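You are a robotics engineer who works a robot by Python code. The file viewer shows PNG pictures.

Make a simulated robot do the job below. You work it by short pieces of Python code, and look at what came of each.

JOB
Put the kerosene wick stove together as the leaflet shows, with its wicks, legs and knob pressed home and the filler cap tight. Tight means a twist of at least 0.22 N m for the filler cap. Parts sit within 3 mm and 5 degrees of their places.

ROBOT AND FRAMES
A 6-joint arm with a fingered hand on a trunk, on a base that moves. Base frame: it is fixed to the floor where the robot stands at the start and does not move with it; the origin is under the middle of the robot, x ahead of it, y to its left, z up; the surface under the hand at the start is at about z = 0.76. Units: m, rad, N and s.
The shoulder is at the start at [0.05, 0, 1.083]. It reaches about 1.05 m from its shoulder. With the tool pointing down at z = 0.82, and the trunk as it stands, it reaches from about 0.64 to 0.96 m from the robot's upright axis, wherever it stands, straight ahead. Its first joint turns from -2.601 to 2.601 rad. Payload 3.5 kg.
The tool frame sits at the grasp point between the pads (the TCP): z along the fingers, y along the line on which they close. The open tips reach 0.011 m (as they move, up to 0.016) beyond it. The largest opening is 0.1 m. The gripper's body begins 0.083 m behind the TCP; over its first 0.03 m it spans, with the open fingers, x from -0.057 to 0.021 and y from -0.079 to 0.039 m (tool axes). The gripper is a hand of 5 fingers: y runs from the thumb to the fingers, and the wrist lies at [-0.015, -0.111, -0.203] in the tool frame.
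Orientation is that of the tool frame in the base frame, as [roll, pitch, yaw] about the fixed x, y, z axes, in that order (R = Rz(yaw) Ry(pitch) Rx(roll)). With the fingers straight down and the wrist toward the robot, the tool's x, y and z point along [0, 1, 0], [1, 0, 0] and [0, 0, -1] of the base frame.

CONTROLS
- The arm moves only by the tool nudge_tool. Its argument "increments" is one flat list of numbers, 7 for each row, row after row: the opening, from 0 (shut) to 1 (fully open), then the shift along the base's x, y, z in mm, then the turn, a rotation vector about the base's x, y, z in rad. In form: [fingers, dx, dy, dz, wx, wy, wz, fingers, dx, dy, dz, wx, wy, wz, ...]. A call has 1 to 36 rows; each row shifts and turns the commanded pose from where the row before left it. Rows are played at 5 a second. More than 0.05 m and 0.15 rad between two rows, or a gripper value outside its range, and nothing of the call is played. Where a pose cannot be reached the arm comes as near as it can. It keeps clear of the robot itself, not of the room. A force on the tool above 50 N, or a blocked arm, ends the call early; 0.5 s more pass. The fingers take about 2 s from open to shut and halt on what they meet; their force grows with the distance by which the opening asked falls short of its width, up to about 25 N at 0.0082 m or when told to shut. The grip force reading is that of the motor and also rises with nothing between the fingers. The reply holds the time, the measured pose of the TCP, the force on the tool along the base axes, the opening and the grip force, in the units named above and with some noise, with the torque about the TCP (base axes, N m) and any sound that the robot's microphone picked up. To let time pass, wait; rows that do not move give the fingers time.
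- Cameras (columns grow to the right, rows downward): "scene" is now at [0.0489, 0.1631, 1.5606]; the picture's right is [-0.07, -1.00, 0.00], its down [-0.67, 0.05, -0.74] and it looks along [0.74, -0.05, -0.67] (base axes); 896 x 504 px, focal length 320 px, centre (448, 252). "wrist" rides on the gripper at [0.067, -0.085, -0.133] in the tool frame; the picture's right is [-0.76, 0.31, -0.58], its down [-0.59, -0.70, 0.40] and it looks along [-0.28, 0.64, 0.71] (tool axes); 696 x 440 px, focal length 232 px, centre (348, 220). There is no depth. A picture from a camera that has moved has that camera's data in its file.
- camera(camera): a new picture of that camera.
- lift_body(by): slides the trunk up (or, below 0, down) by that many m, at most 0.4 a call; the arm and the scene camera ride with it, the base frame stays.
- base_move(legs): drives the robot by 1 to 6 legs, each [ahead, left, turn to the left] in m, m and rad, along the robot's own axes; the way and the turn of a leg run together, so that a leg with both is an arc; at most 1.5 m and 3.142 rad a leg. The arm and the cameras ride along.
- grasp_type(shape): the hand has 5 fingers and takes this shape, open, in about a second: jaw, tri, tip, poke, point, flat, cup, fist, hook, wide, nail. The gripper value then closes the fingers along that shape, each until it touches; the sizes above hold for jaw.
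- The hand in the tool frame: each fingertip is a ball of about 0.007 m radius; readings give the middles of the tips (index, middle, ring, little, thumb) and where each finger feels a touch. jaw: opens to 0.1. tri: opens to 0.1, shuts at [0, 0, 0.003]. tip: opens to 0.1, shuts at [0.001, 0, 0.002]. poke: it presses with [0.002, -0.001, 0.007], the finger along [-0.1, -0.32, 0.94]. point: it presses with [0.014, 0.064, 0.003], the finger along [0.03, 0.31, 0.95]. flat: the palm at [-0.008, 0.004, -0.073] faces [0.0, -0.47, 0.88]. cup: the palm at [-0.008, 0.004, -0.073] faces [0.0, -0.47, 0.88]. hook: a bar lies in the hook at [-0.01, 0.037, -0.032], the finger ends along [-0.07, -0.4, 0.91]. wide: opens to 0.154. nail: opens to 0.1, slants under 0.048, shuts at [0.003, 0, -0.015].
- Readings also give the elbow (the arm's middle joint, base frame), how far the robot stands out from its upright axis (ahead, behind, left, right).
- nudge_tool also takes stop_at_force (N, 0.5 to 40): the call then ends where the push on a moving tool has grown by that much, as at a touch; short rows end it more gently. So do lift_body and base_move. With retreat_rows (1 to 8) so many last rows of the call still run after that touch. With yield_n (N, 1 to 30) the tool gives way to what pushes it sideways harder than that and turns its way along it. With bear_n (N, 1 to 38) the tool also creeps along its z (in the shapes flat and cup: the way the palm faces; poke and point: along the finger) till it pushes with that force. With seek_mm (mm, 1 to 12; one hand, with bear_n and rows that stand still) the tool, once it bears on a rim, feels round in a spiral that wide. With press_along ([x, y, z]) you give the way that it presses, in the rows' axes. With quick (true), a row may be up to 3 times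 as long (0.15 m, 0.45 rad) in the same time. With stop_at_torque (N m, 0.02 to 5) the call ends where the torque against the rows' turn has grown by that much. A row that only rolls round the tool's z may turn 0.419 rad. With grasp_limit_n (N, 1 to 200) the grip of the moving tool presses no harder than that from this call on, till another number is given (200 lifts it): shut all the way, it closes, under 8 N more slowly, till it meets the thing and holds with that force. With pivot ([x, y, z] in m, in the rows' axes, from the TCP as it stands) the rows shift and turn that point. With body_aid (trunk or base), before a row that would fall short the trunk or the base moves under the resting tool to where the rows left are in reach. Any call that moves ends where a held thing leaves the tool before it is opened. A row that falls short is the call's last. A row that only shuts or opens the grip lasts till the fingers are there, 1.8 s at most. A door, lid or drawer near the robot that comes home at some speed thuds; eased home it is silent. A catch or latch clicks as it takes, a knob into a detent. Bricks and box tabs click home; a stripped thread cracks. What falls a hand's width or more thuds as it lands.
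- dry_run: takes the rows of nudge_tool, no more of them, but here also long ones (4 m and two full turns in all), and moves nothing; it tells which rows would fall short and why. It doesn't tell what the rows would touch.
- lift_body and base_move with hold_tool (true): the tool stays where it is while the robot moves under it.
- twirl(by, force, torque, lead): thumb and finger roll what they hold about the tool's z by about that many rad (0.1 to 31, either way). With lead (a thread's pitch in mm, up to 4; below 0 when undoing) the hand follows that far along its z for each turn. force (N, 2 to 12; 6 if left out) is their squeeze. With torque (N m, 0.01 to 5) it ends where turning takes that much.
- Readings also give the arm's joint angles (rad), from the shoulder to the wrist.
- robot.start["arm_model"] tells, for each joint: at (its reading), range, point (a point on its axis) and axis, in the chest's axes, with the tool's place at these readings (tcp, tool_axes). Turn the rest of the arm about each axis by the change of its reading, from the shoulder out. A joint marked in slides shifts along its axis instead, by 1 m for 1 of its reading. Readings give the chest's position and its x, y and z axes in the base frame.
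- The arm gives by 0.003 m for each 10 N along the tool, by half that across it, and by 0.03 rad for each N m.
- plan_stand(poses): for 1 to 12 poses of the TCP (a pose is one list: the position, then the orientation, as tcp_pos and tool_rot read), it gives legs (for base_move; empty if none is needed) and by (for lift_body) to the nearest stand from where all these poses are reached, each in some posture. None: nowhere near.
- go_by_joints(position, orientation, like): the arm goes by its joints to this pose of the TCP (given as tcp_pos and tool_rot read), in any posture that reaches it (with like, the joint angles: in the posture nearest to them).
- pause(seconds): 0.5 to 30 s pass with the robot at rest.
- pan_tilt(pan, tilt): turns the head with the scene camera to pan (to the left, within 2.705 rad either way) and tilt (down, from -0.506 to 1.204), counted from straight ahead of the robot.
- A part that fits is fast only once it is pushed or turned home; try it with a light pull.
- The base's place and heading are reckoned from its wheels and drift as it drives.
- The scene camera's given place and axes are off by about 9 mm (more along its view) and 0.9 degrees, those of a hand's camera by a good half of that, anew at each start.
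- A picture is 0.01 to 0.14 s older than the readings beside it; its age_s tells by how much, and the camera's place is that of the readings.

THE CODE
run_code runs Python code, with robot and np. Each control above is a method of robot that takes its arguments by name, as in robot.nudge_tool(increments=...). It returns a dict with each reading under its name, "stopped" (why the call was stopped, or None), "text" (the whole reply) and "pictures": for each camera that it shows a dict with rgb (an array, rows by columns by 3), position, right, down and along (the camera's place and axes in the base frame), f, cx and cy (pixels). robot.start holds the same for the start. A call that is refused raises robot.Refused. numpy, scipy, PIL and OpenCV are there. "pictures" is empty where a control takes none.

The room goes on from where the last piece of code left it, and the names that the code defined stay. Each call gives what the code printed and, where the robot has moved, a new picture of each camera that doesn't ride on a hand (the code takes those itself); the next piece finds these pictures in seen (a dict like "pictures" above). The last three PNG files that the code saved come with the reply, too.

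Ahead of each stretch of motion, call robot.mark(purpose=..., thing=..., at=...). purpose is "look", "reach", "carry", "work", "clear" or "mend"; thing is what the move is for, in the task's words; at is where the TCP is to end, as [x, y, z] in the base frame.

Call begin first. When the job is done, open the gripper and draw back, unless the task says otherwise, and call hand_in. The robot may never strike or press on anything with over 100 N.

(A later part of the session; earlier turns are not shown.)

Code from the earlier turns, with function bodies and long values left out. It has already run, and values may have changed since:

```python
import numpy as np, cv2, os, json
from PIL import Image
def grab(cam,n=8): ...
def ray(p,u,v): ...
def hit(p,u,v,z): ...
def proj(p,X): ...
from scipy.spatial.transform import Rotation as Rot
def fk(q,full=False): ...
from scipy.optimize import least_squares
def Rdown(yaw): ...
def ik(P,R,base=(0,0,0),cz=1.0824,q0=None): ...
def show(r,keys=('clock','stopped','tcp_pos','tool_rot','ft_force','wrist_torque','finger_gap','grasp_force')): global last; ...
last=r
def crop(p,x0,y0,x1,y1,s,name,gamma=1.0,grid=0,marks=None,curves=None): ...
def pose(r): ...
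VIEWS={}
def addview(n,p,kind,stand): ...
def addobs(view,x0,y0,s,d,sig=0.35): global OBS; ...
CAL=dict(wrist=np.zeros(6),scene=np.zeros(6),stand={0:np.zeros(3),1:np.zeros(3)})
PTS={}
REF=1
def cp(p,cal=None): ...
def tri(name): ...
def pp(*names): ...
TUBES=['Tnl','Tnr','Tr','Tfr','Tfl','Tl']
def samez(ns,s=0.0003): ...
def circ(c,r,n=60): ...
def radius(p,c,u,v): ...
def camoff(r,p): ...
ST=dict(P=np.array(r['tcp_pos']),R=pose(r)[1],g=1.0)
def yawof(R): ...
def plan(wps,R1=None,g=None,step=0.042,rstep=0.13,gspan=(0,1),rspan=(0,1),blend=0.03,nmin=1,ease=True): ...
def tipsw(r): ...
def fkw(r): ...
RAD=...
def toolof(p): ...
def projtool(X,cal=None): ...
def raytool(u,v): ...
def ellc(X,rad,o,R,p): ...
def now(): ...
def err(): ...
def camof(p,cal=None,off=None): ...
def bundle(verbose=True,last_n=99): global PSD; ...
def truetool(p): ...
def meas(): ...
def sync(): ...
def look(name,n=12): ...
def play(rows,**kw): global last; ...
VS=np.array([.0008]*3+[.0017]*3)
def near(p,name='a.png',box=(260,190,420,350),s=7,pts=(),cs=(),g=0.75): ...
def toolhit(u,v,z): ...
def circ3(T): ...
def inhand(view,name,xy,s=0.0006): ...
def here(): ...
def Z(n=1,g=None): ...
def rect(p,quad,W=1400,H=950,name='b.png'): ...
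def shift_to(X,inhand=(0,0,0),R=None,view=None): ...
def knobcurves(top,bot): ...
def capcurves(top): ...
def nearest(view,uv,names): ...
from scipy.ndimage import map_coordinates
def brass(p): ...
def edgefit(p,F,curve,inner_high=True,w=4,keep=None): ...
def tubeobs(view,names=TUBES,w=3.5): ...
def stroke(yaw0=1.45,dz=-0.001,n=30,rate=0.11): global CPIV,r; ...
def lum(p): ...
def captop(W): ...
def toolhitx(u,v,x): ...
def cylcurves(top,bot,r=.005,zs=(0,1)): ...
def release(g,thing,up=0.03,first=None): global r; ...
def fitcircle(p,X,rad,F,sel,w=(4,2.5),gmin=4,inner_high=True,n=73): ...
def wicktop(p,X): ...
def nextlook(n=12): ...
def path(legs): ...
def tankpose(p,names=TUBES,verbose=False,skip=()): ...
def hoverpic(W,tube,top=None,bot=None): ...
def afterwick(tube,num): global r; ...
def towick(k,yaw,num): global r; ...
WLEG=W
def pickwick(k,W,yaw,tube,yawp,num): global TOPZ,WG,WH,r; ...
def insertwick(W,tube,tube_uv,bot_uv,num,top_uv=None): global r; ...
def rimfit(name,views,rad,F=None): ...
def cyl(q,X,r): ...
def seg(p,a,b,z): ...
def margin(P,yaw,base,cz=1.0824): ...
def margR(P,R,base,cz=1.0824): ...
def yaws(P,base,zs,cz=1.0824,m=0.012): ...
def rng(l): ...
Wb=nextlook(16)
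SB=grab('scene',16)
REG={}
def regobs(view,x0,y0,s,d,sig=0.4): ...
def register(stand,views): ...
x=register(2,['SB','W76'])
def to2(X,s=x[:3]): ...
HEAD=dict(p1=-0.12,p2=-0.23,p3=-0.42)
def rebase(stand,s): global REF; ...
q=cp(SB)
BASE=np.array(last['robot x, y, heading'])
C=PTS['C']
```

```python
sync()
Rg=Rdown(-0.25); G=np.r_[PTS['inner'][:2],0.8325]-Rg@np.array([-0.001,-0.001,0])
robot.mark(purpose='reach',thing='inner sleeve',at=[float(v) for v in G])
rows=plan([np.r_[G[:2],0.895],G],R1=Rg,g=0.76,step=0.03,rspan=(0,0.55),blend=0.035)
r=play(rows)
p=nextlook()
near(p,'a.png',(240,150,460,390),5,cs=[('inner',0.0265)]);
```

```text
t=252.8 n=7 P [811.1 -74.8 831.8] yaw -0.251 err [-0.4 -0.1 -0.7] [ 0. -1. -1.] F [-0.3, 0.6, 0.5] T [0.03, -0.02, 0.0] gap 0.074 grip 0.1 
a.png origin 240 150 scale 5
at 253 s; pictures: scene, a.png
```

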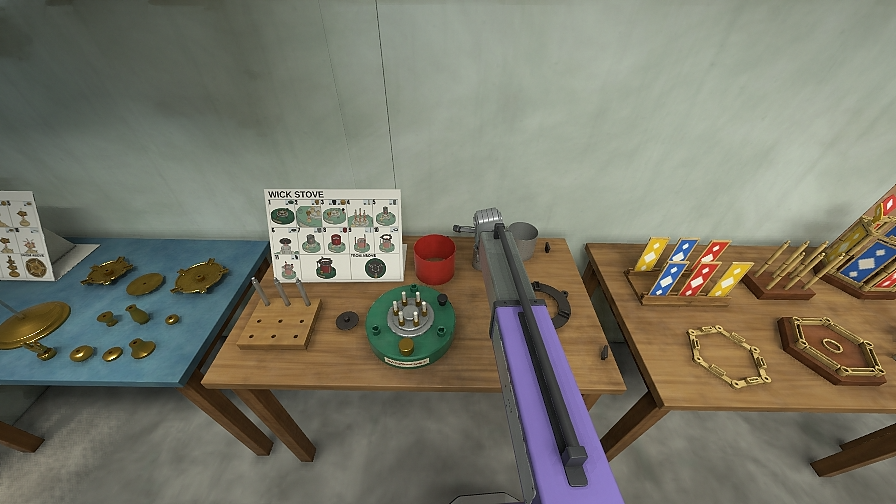

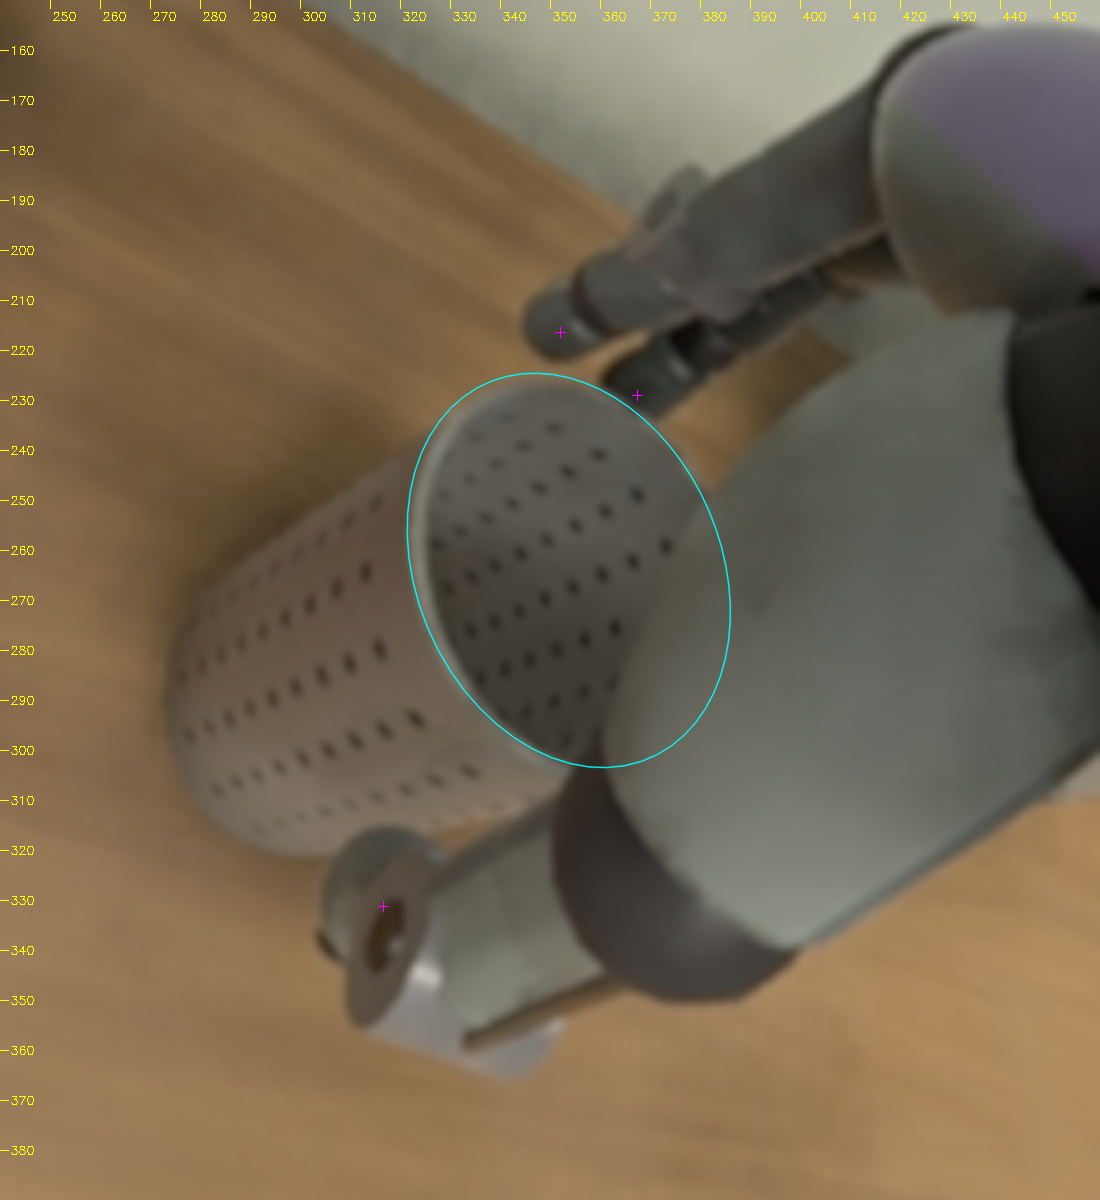

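```python
r=play(Z(1,0.3)+Z(2,0.3),grasp_limit_n=8.2)
print(r['fingertips'])
p=nextlook()
def cyl(p,X,rad,h,R=None):
    q=cp(p); return [proj(q,circ(X,rad)),proj(q,circ(np.array(X)-[0,0,h],rad))]
crop(p,240,170,440,370,6,'a.png',0.75,10,curves=cyl(p,PTS['inner'],0.026,0.083));
```

```text
t=254.8 n=3 P [810.9 -74.9 832.2] yaw -0.250 err [-0.6 -0.2 -0.3] [ 0. -1. -0.] F [0.2, 0.6, 0.4] T [-0.02, 0.0, 0.0] gap 0.0468 grip 8.3 
     mean force : [-0.1, -0.08, 0.18]
     touch : [[0.0083, 0.0242, 0.004], [-0.008, 0.025, 0.0044], None, None, [0.0006, -0.0296, 0.0032]]
[[0.0094, 0.0296, 0.0043], [-0.0085, 0.0299, 0.0032], [-0.0234, -0.0197, -0.0503], [-0.0308, -0.0184, -0.0602], [0.0001, -0.0355, 0.0028]]
a.png origin 240 170 scale 6
at 255 s; pictures: scene, a.png
```

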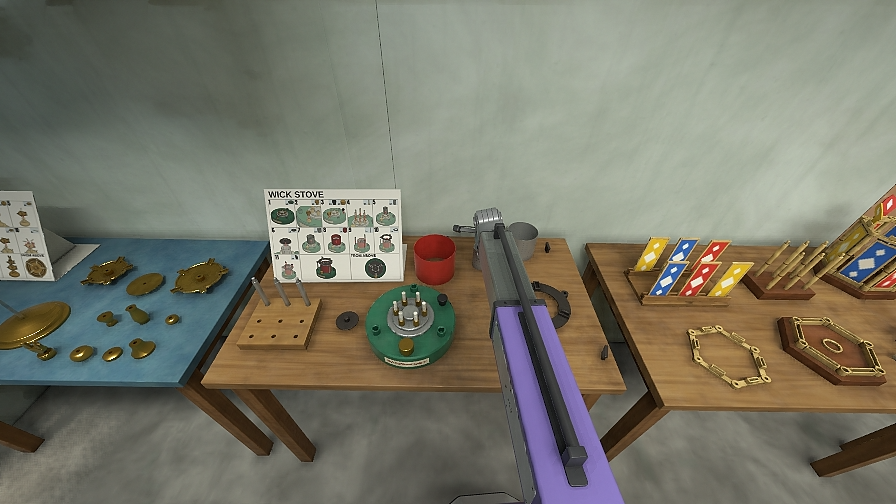

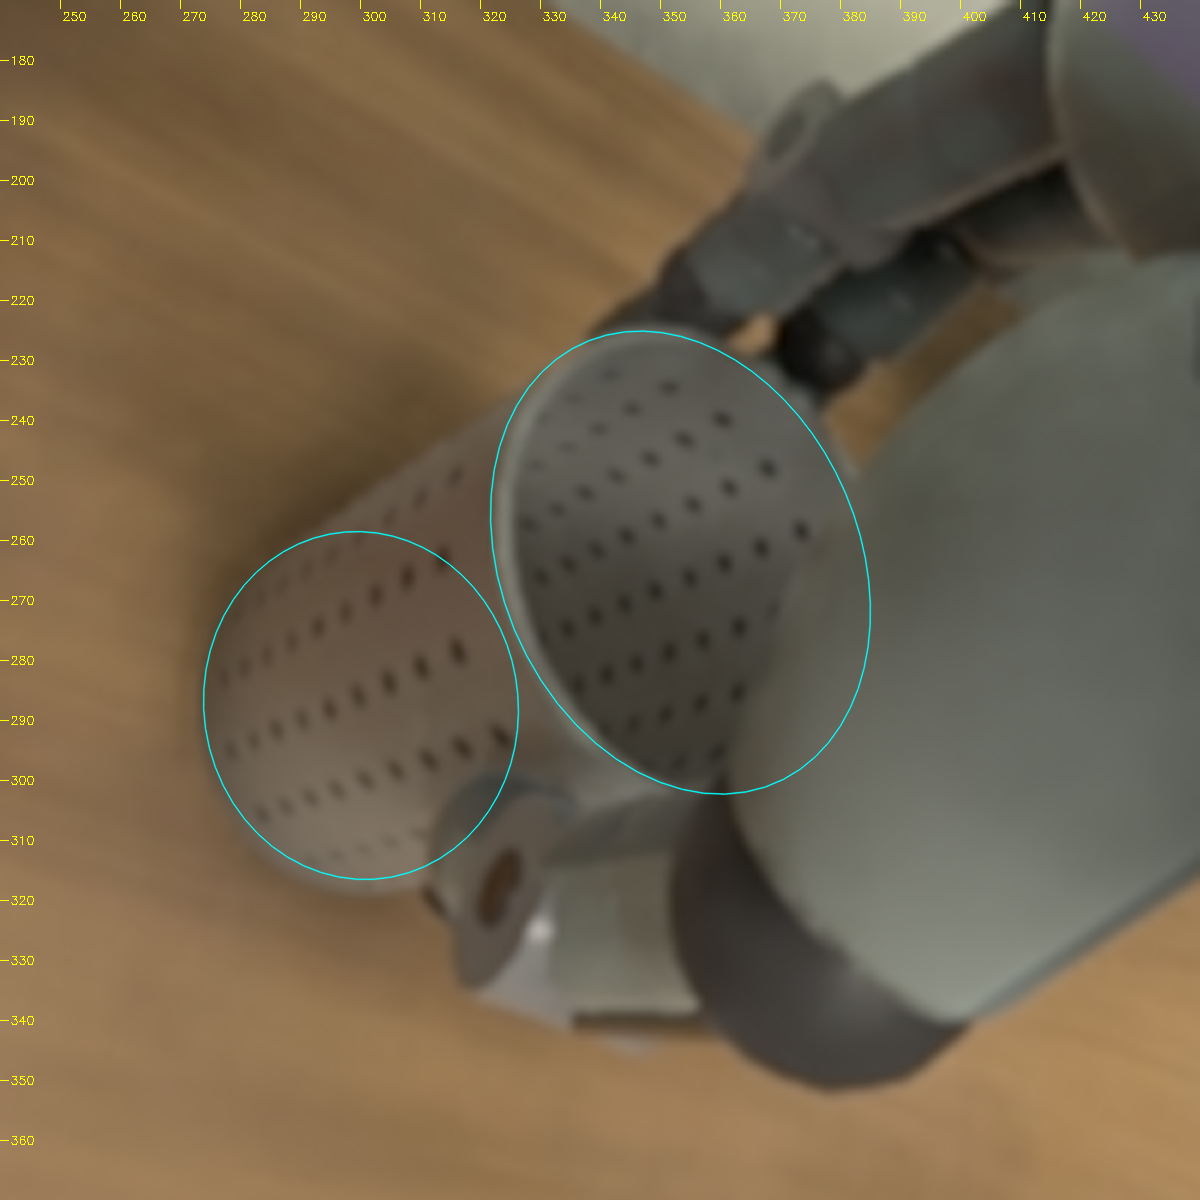

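```python
sync(); P0=ST['P'].copy(); ZB_in=P0[2]-0.761
Rp=Rdown(-0.6); inh=np.array([0,-0.002,0])
T=np.r_[C[:2],0.836+ZB_in]-Rp@inh; H=T+[0,0,0.058]
robot.mark(purpose='carry',thing='inner sleeve',at=[float(v) for v in T])
rows=plan([P0+[0,0,0.05],np.r_[P0[0]-0.05,P0[1]+0.005,0.975],np.r_[H[0]+0.02,H[1]-0.02,0.982],H],R1=Rp,step=0.04,rspan=(0.2,0.85),blend=0.05)
print(len(rows)); r=play(rows)
p=nextlook(); print(r['fingertips'])
Tt,Rt=truetool(p)
top=Tt+Rt@np.array([0,-0.002,-0.012])
q=cp(p)
crop(p,180,170,440,420,5,'a.png',0.75,10,curves=cyl(p,top,0.027,0.083)+[proj(q,circ(np.r_[C[:2],0.846],0.023))]+[proj(q,circ(PTS['k'+t],0.005)) for t in TUBES]);
```

```text
14
t=258.1 n=14 P [548.7 154.1 965.1] yaw -0.603 err [ 0.4 -0.4 -0.1] [-0.  0. -3.] F [-0.2, 0.3, -0.7] T [0.01, -0.02, 0.0] gap 0.0472 grip 7.7 
     touch : [[0.0081, 0.0235, 0.0039], [-0.0068, 0.0249, 0.0044], None, None, [0.0001, -0.03, 0.0019]]
[[0.0094, 0.0296, 0.0043], [-0.0085, 0.0299, 0.0032], [-0.0229, -0.0198, -0.0548], [-0.0321, -0.0159, -0.0631], [0.0001, -0.0355, 0.0028]]
a.png origin 180 170 scale 5
at 258 s; pictures: scene, a.png
```

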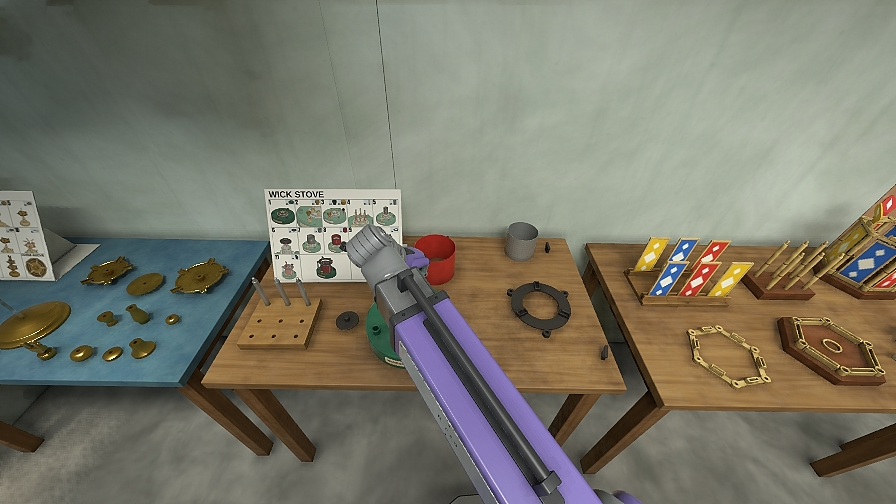

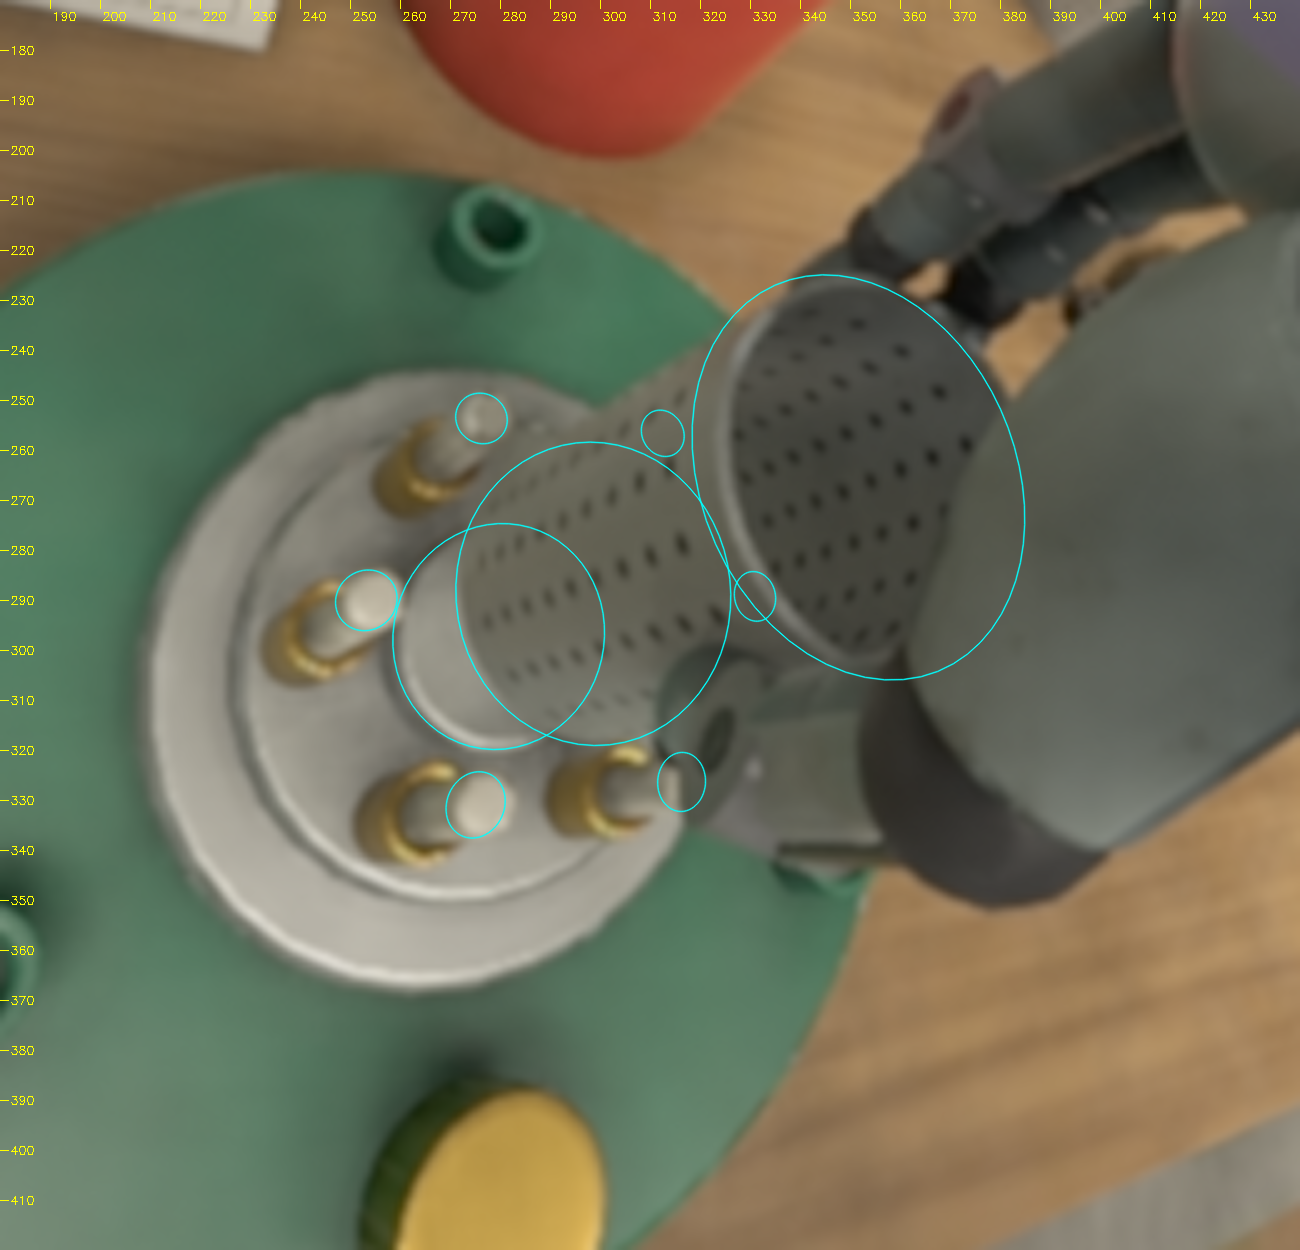

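```python
def edges(p,curve,w=3,sel=None,gmin=0.5,F=None):
    c=np.array(curve); t=np.gradient(c,axis=0); n=np.c_[t[:,1],-t[:,0]]; n/=np.linalg.norm(n,axis=1)[:,None]
    if ((c-c.mean(0))*n).sum()<0: n=-n
    s=np.arange(-w,w+.01,0.1); pts=c[:,None]+n[:,None]*s[None,:,None]; img=p['f32'] if F is None else F[...,None]
    val=np.stack([map_coordinates(img[...,k],[pts[...,1]-.5,pts[...,0]-.5],order=3,mode='nearest') for k in range(img.shape[2])],-1)
    g=np.linalg.norm(np.gradient(val,axis=1),axis=2); k=g.argmax(1); e=c+n*s[k][:,None]
    ok=(k>2)&(k<len(s)-3)&(g.max(1)>gmin)
    if sel is not None: ok&=sel(n,e)
    return e[ok]
def sharp(p,box,s,name,lo=2,hi=98,curves=None,marks=None):
    x0,y0,x1,y1=box; a=p['f32'].copy(); a=a+1.2*(a-cv2.GaussianBlur(a,(0,0),1.5)); l,h=np.percentile(a[y0:y1,x0:x1],[lo,hi]); q=dict(p); q['f32']=np.clip((a-l)/(h-l)*255,0,255)
    return crop(q,x0,y0,x1,y1,s,name,1.0,10,marks=marks,curves=curves)
print(list(VIEWS)[-3:])
sharp(VIEWS['W79'],(245,240,335,335),12,'a.png');
sharp(VIEWS['W78'],(260,215,390,335),9,'b.png');
```

```text
['W77', 'W78', 'W79']
a.png origin 245 240 scale 12
b.png origin 260 215 scale 9
at 258 s; pictures: a.png, b.png
```

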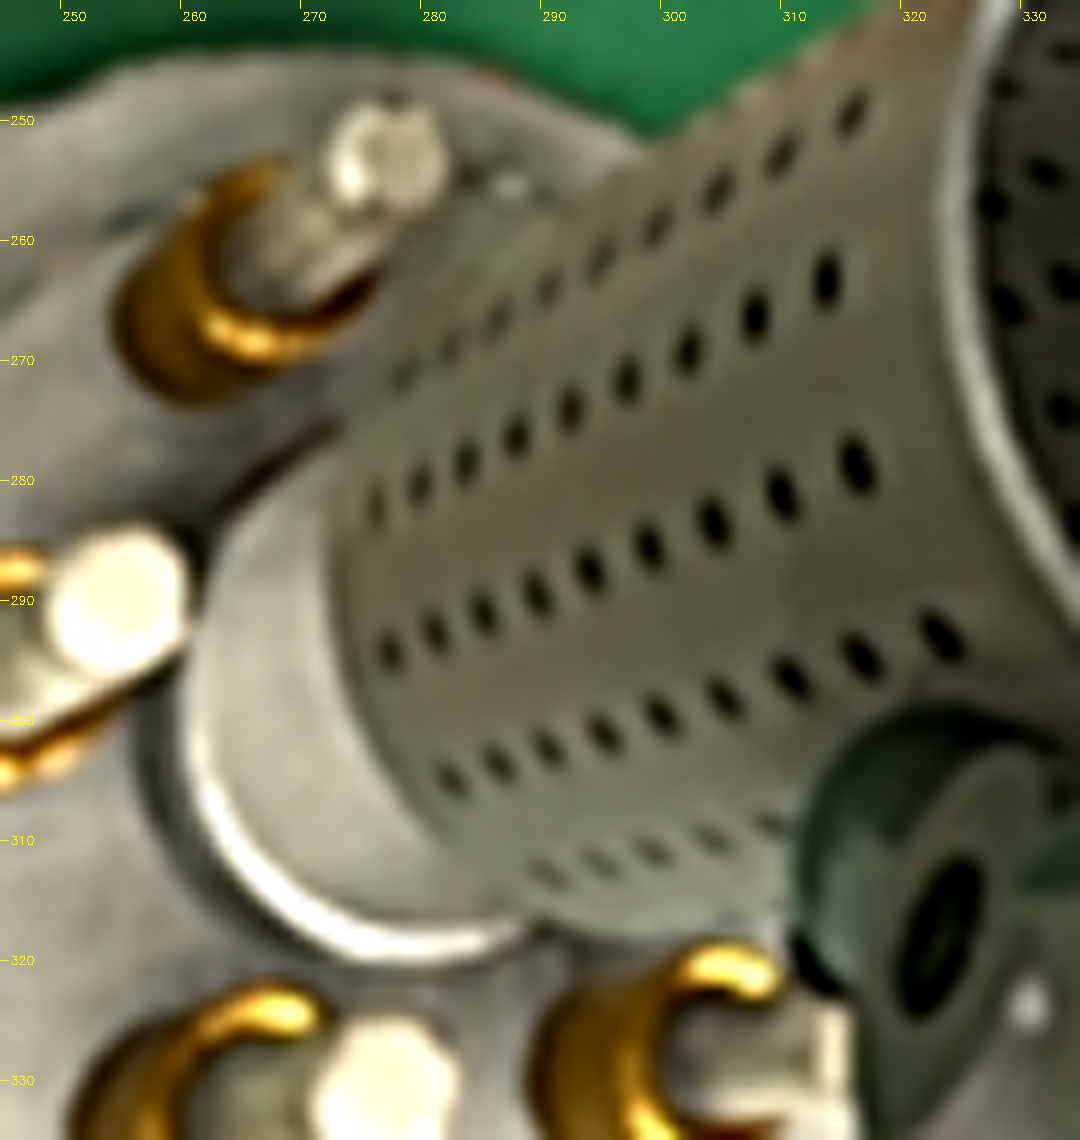

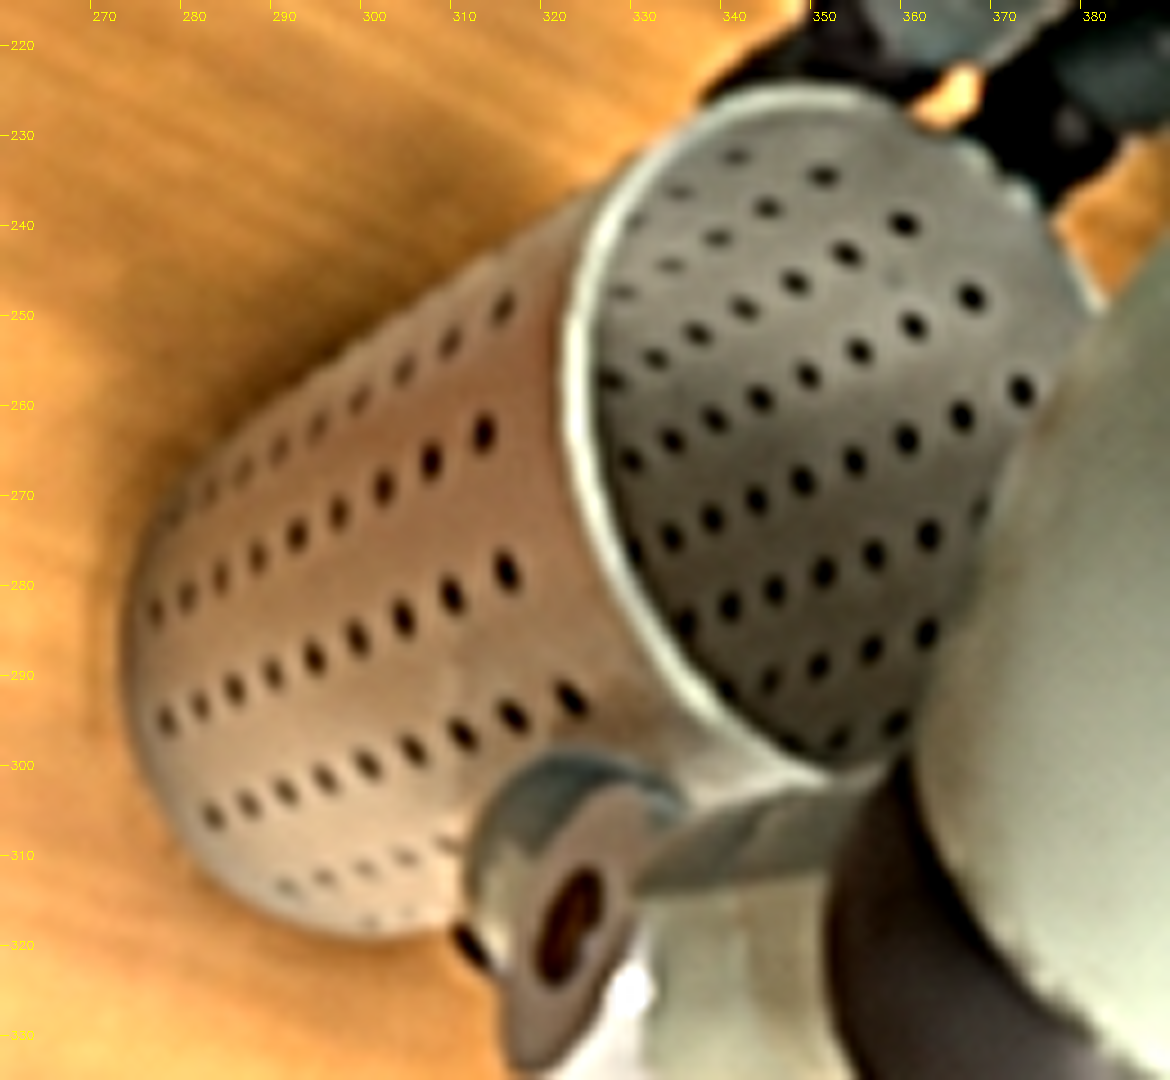

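```python
def clicks(x0,y0,s,l): return np.array([[x0+a/s,y0+b/s] for a,b in l])
def circfit(P2,r=None,c0=None):
    c0=P2.mean(0) if c0 is None else c0
    if r is None:
        s=least_squares(lambda x:(np.linalg.norm(P2-x[:2],axis=1)-x[2])*1000,np.r_[c0,np.linalg.norm(P2-c0,axis=1).mean()],x_scale=1e-3,loss='cauchy',f_scale=0.4); return s.x[:2],s.x[2],np.abs(s.fun).mean()
    s=least_squares(lambda x:(np.linalg.norm(P2-x,axis=1)-r)*1000,c0,x_scale=1e-3,loss='cauchy',f_scale=0.4); return s.x,r,np.abs(s.fun).mean()
def pr(t,c): print(t,(np.array(c[0])*1000).round(1),'r %.1f'%(c[1]*1000),'res %.2f'%c[2])
def viewfit(v,verbose=True):
    p=VIEWS[v]; l=REG[v]; X=np.array([PTS[a[0]] for a in l]); rad=np.array([RAD.get(a[0],0) for a in l])
    def f(x):
        o,R=camof(p,CAL,x); return np.r_[((ellc(X,rad,o,R,p)-np.array([a[1:3] for a in l]))/np.array([a[3] for a in l])[:,None]).ravel(),x/VS]
    s=least_squares(f,np.zeros(6),x_scale=1e-3,loss='soft_l1',f_scale=2); p['off']=s.x
    if verbose: print(v,'off',(s.x*1000).round(1),{a[0]:(s.fun[2*i:2*i+2]*a[3]).round(1).tolist() for i,a in enumerate(l)})
p=VIEWS['W79']
regobs('W79',245,240,12,dict(kTfl=(390,155),kTl=(117,600),kTnl=(385,1092)),0.35)
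regobs('W79',180,170,5,dict(Sf=(497,229)),0.5)
viewfit('W79'); q=cp(p); Tt,Rt=truetool(p)
e=clicks(245,240,12,[(326,500),(328,600),(345,690),(385,770),(440,850),(540,915),(620,935),(690,936)])
zb=Tt[2]-ZB_in
P3=np.array([hit(q,*uv,zb) for uv in e]); pr('sleeve bottom',circfit(P3[:,:2],None,C[:2])); 
for rr in (0.026,0.0265,0.027): pr('sleeve bottom',circfit(P3[:,:2],rr,C[:2]))
e=clicks(245,240,12,[(185,700),(195,790),(250,890),(330,950),(420,968),(500,950),(225,530),(300,455)])
P3=np.array([hit(q,*uv,0.846) for uv in e]); pr('boss',circfit(P3[:,:2],None,C[:2]))
e=edges(VIEWS['W78'],proj(cp(VIEWS['W78']),circ(np.r_[PTS['inner'][:2],0.761],0.027,121)),3,lambda n,e:(e[:,0]<308)&((n@np.array([-0.88,0.47]))>0.05))
q8=cp(VIEWS['W78']); P3=np.array([hit(q8,*uv,0.761) for uv in e]); pr('W78 bottom',circfit(P3[:,:2],None,PTS['inner'][:2]))
e=edges(VIEWS['W77'],proj(cp(VIEWS['W77']),circ(np.r_[PTS['inner'][:2],0.761],0.027,121)),4,lambda n,e:(e[:,0]<303)&((n@np.array([-0.88,0.47]))>0.05))
q8=cp(VIEWS['W77']); P3=np.array([hit(q8,*uv,0.761) for uv in e]); pr('W77 bottom',circfit(P3[:,:2],None,PTS['inner'][:2]))
print(Tt,C)
```

```text
W79 off [ 0.1  0.9 -0.7  0.7 -0.5 -0.6] {'kTfl': [0.1, 0.6], 'kTl': [-0.0, -0.1], 'kTnl': [-0.4, -0.2], 'Sf': [0.6, -0.4]}
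sleeve bottom [548. 155.] r 27.4 res 0.15
sleeve bottom [546.9 156.1] r 26.0 res 0.17
sleeve bottom [547.3 155.7] r 26.5 res 0.15
sleeve bottom [547.7 155.3] r 27.0 res 0.15
boss [546.5 154.9] r 23.7 res 0.26
W78 bottom [809.5 -76. ] r 27.0 res 0.19
W77 bottom [807.6 -75.6] r 26.6 res 0.82
[0.54880174 0.15509336 0.96434981] [0.5466082  0.15556683 0.8225    ]
at 258 s; pictures: none, as the robot has not moved
```

```python
P0=ST['P'].copy()
rows=plan([P0+[-0.001,0,-0.02],P0+[-0.001,0,-0.046]],step=0.012,ease=False)+[[ST['g'],0,0,-3,0,0,0]]*6
r=play(rows,stop_at_force=4)
print('bottom z',meas()[0][2]-ZB_in)
p=nextlook()
sharp(p,(215,190,415,390),6,'a.png');
```

```text
t=261.6 n=10 P [549.1 154.6 907.8] yaw -0.602 err [1.8 0.1 6.6] [ 1.  2. -2.] F [0.2, 1.0, 1.1] T [0.01, 0.02, 0.0] gap 0.0451 grip 7.9 STOP stopped in row 10: the force on the tool changed by as much as was asked; the commanded pose now lies on the row's line, as far along as the tool got
     touch : [[0.0068, 0.0241, 0.0036], [-0.0072, 0.0247, 0.0032], None, None, [-0.0002, -0.0298, 0.0022]]
     stopped in row 10 : the force on the tool changed by as much as was asked; the commanded pose now lies on the row's line, as far along as the tool got
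bottom z 0.8365770167389636
a.png origin 215 190 scale 6
at 262 s; pictures: scene, a.png
```

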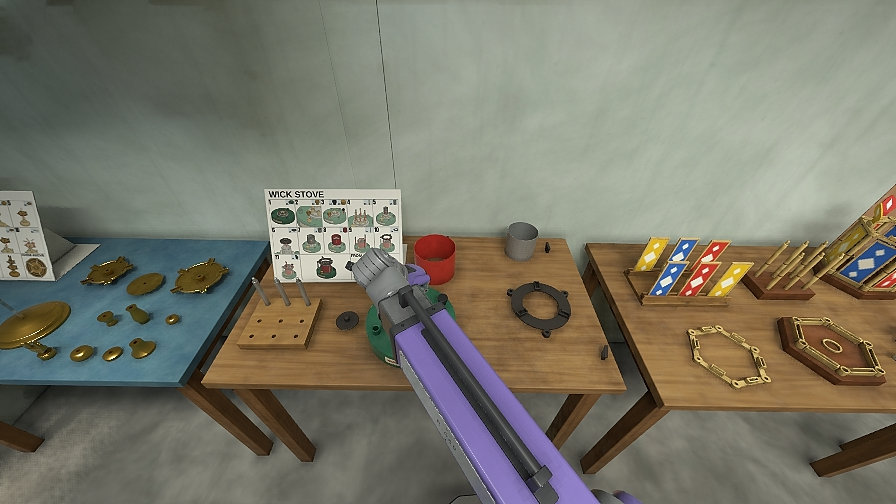

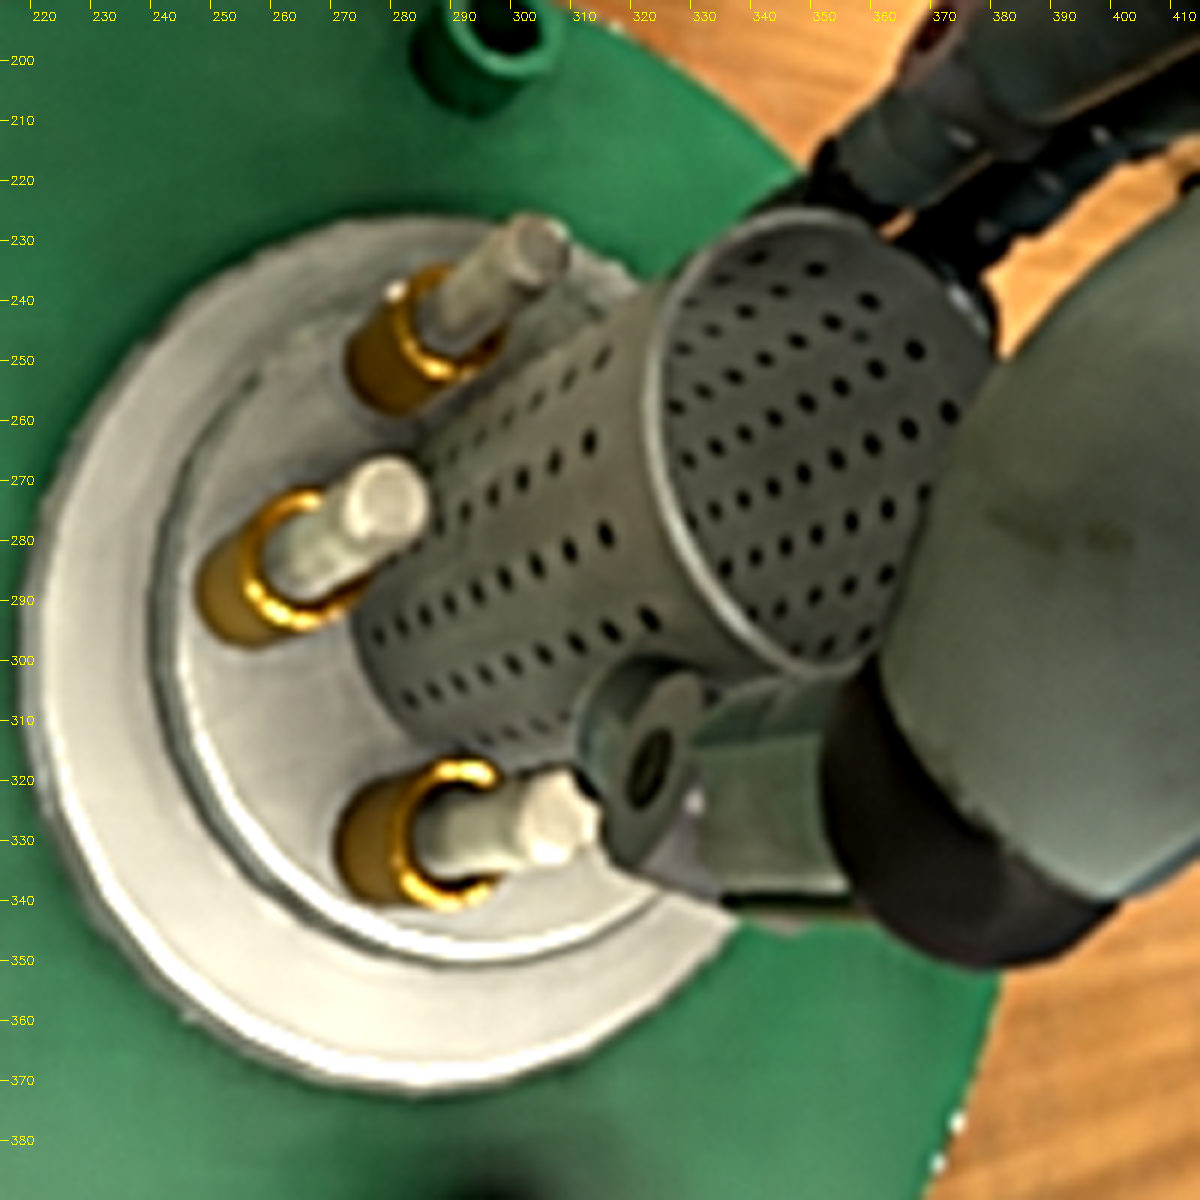

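```python
sync(); P0=ST['P'].copy()
robot.mark(purpose='clear',thing='inner sleeve',at=[float(v) for v in P0+[0,0,0.04]])
ST['g']=0.70
r=play(Z(1,0.70)+plan([P0+[0,0,0.04]],step=0.022))
p=nextlook(); WINN=p
q=cp(p); crop(p,200,170,420,390,5,'b.png',0.8,10,curves=[proj(q,circ(np.r_[C[:2],0.920],0.027)),proj(q,circ(np.r_[C[:2],0.836],0.027))])
D=0.5*(PTS['disc']+PTS['disck']); Rg=Rdown(0.1); G=np.r_[D[:2],0.7835]-Rg@np.array([-0.001,0,0])
robot.mark(purpose='reach',thing='flame spreader',at=[float(v) for v in G])
P0=ST['P'].copy()
rows=plan([np.r_[P0[0]+0.015,P0[1]+0.10,0.95],np.r_[G[:2],0.89],np.r_[G[:2],0.806]],R1=Rg,g=0.34,step=0.04,rspan=(0.0,0.7),gspan=(0.1,0.6),blend=0.05)
r=play(rows)
p=nextlook()
near(p,'a.png',(240,180,420,380),6,pts=['disck'],cs=[('disc',0.034),('disck',0.008)]);
```

```text
t=263.7 n=3 P [547.6 154.4 948.2] yaw -0.602 err [-1.4 -0.2  0.4] [-1. -1.  0.] F [-0.4, -0.8, 0.0] T [0.02, 0.05, 0.0] gap 0.0715 grip 0.0 
b.png origin 200 170 scale 5
t=266.2 n=10 P [580.2 346.8 804.4] yaw 0.105 err [-0.3 -0.3 -1.6] [ 2. -0.  5.] F [0.1, -0.2, -0.2] T [-0.02, -0.01, 0.03] gap 0.0347 grip 0.0 
a.png origin 240 180 scale 6
at 266 s; pictures: scene, b.png, a.png
```

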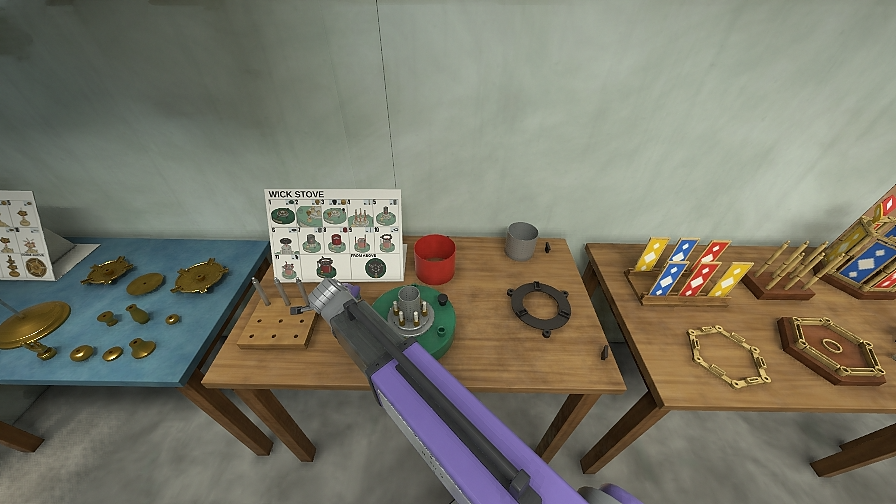

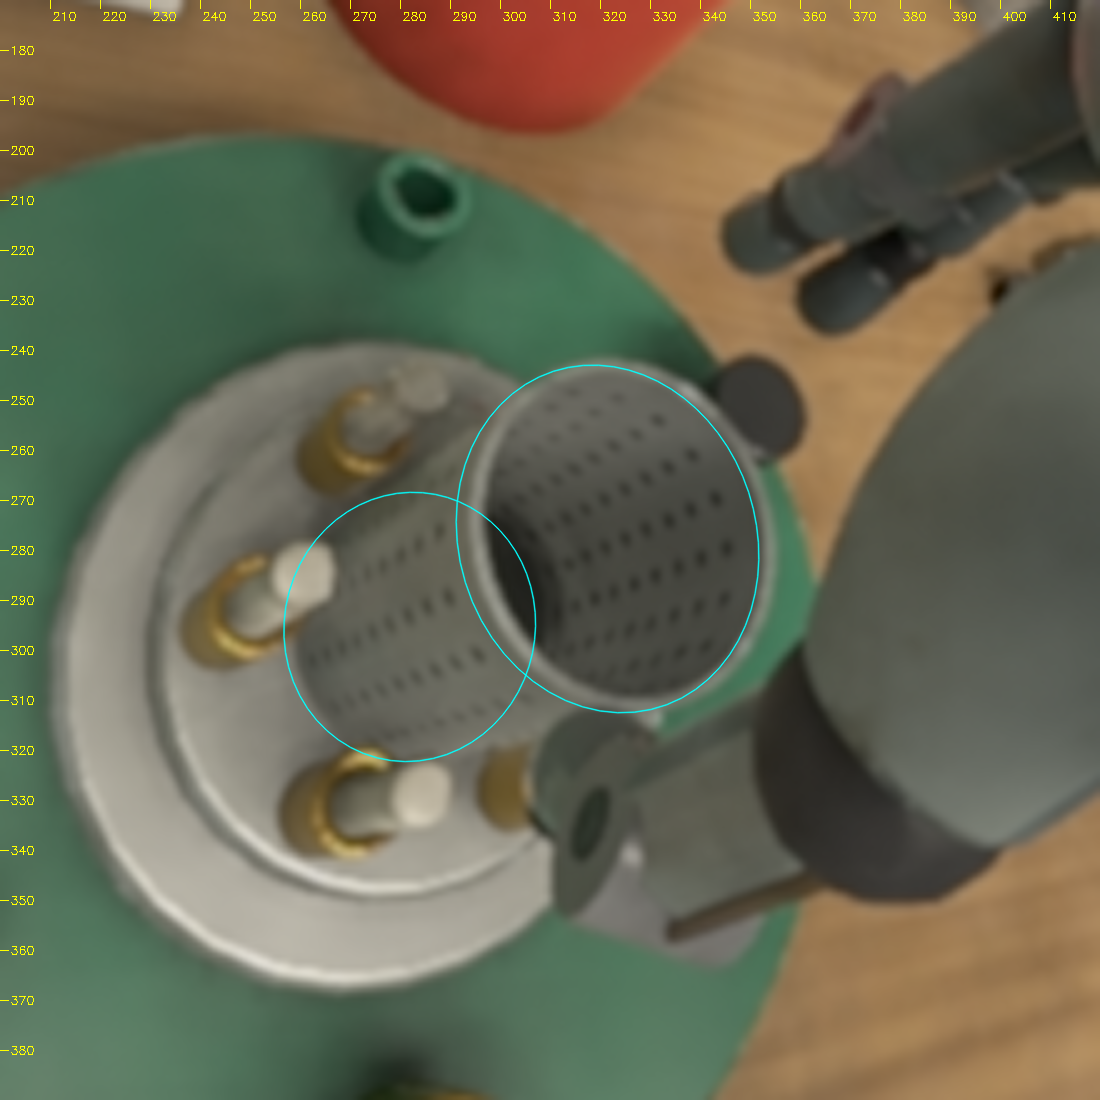

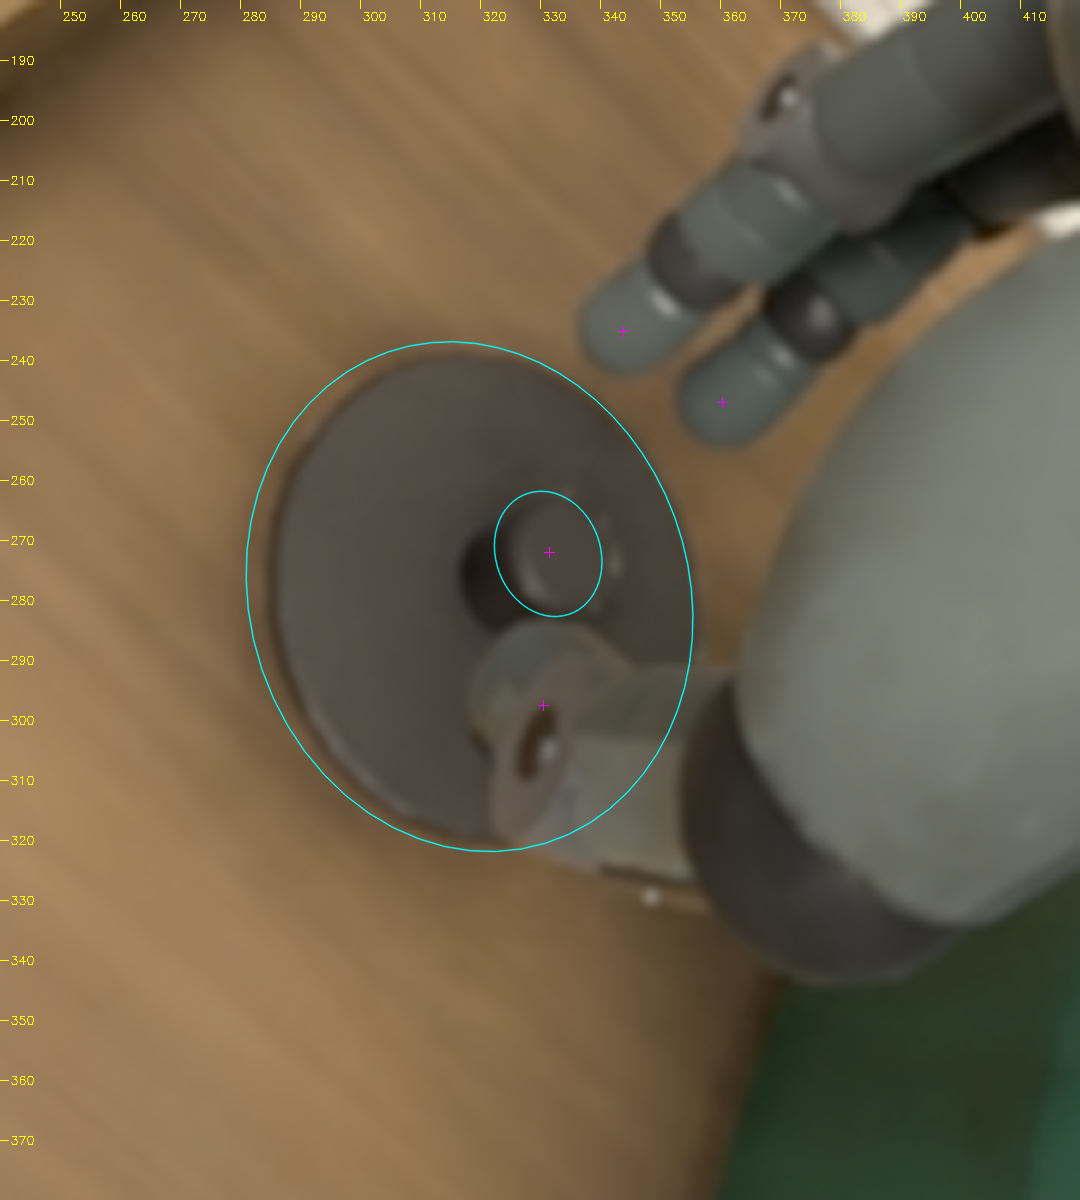

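```python
print(list(VIEWS)[-3:])
p=VIEWS['W82']; sharp(p,(270,225,370,330),11,'a.png',1,90); q=cp(p)
e=edges(p,proj(q,circ(PTS['disc']+[0.0005,-0.0015,0],0.033,121)),3,lambda n,e:((e[:,0]<320)|(e[:,1]<285))&((n@np.array([-0.88,0.47]))<0.1))
for z in (0.768,0.770,0.772):
    P3=np.array([hit(q,*uv,z) for uv in e]); pr('plate far edge z=%.3f n=%d'%(z,len(e)),circfit(P3[:,:2],None,D[:2]))
for z in (0.783,0.785,0.787): print(z,hit(q,333.7,273,z))
print(D,truetool(p)[0])
```

```text
['W80', 'W81', 'W82']
a.png origin 270 225 scale 11
plate far edge z=0.768 n=47 [582.6 343.7] r 33.5 res 0.14
plate far edge z=0.770 n=47 [581.5 344.4] r 33.1 res 0.14
plate far edge z=0.772 n=47 [580.4 345.1] r 32.7 res 0.14
0.783 [0.58217756 0.34347418 0.783     ]
0.785 [0.58098315 0.34421361 0.785     ]
0.787 [0.57978875 0.34495304 0.787     ]
[0.58060047 0.34615637 0.77724148] [0.58023718 0.34682735 0.80442476]
at 266 s; pictures: a.png
```

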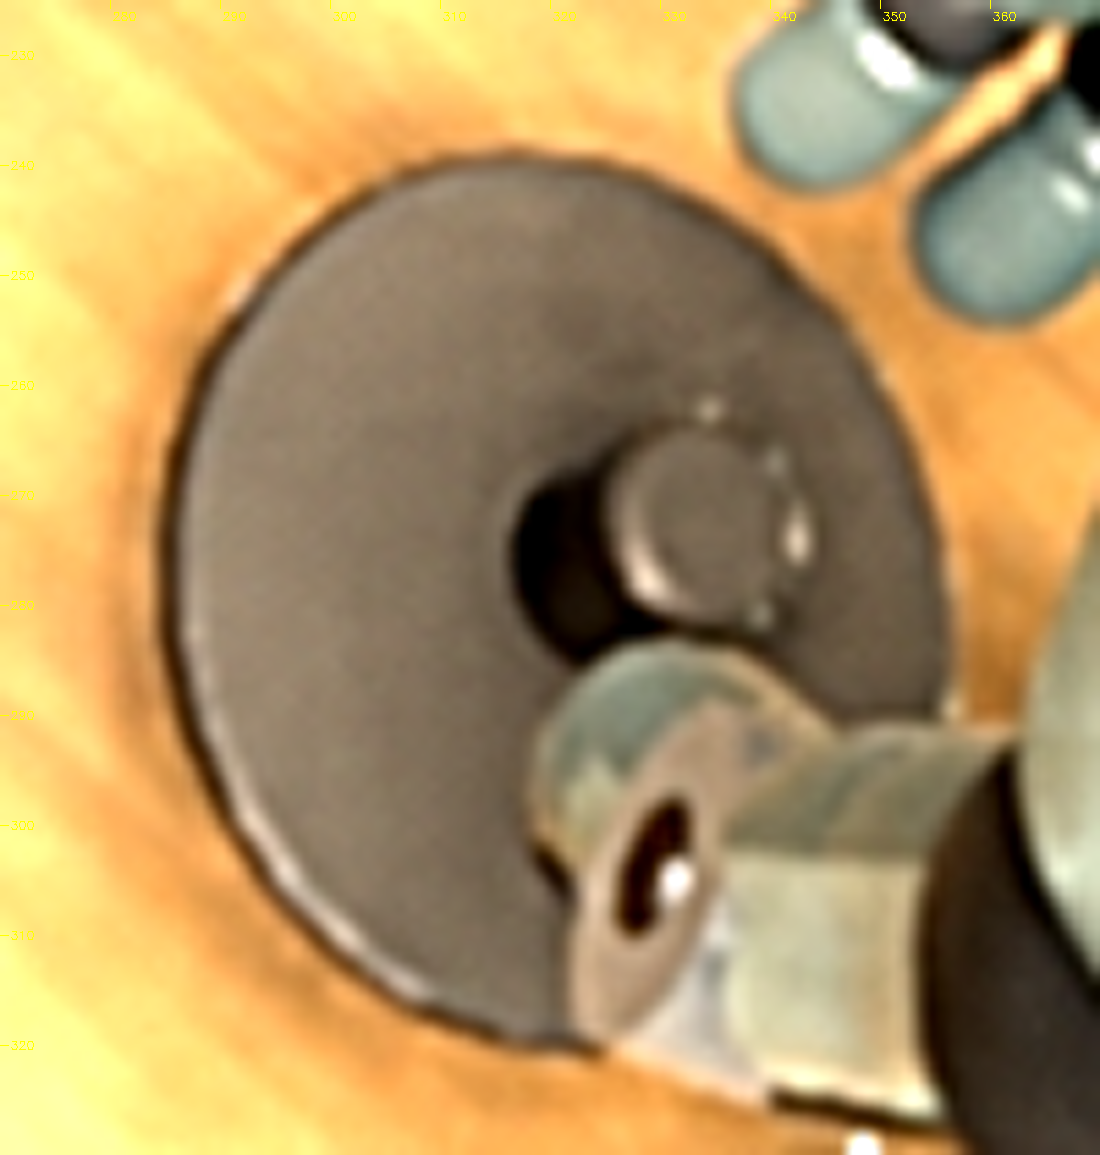

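```python
PTS['disck']=np.array([0.5807,0.3446,0.7857]); PTS['disc']=np.array([0.5807,0.3446,0.771])
sync(); G=np.r_[PTS['disck'][:2],0.7842]-ST['R']@np.array([-0.0012,0.0005,0])
r=play(plan([G+[0,0,0.008],G],step=0.007,ease=False),stop_at_force=2.5)
if not r['stopped']:
    r=play(Z(1,0.0)+Z(2,0.0),grasp_limit_n=8.2); print(r['fingertips'])
p=nextlook()
near(p,'a.png',(260,200,420,360),7,pts=['disck'],cs=[('disc',0.033),('disck',0.008)]);
```

```text
t=267.5 n=3 P [577.7 344.9 785. ] yaw 0.106 err [-2.3 -0.9  0.8] [0. 1. 0.] F [0.4, -0.2, -0.3] T [0.03, -0.04, -0.01] gap 0.0347 grip 0.0 
t=269.6 n=3 P [577.7 344.8 784.7] yaw 0.106 err [-2.3 -0.9  0.5] [0. 1. 0.] F [0.4, 1.0, 0.7] T [0.02, 0.0, 0.0] gap 0.0121 grip 5.3 
     mean force : [0.18, 0.16, 0.05]
     touch : [[0.0053, 0.0077, 0.003], [-0.0048, 0.0061, 0.0043], None, None, [0.0009, -0.0049, 0.0017]]
[[0.0081, 0.0127, 0.0029], [-0.0094, 0.0096, 0.0037], [-0.0244, -0.018, -0.0458], [-0.031, -0.0178, -0.0555], [0.0013, -0.0119, 0.0019]]
a.png origin 260 200 scale 7
at 270 s; pictures: scene, a.png
```

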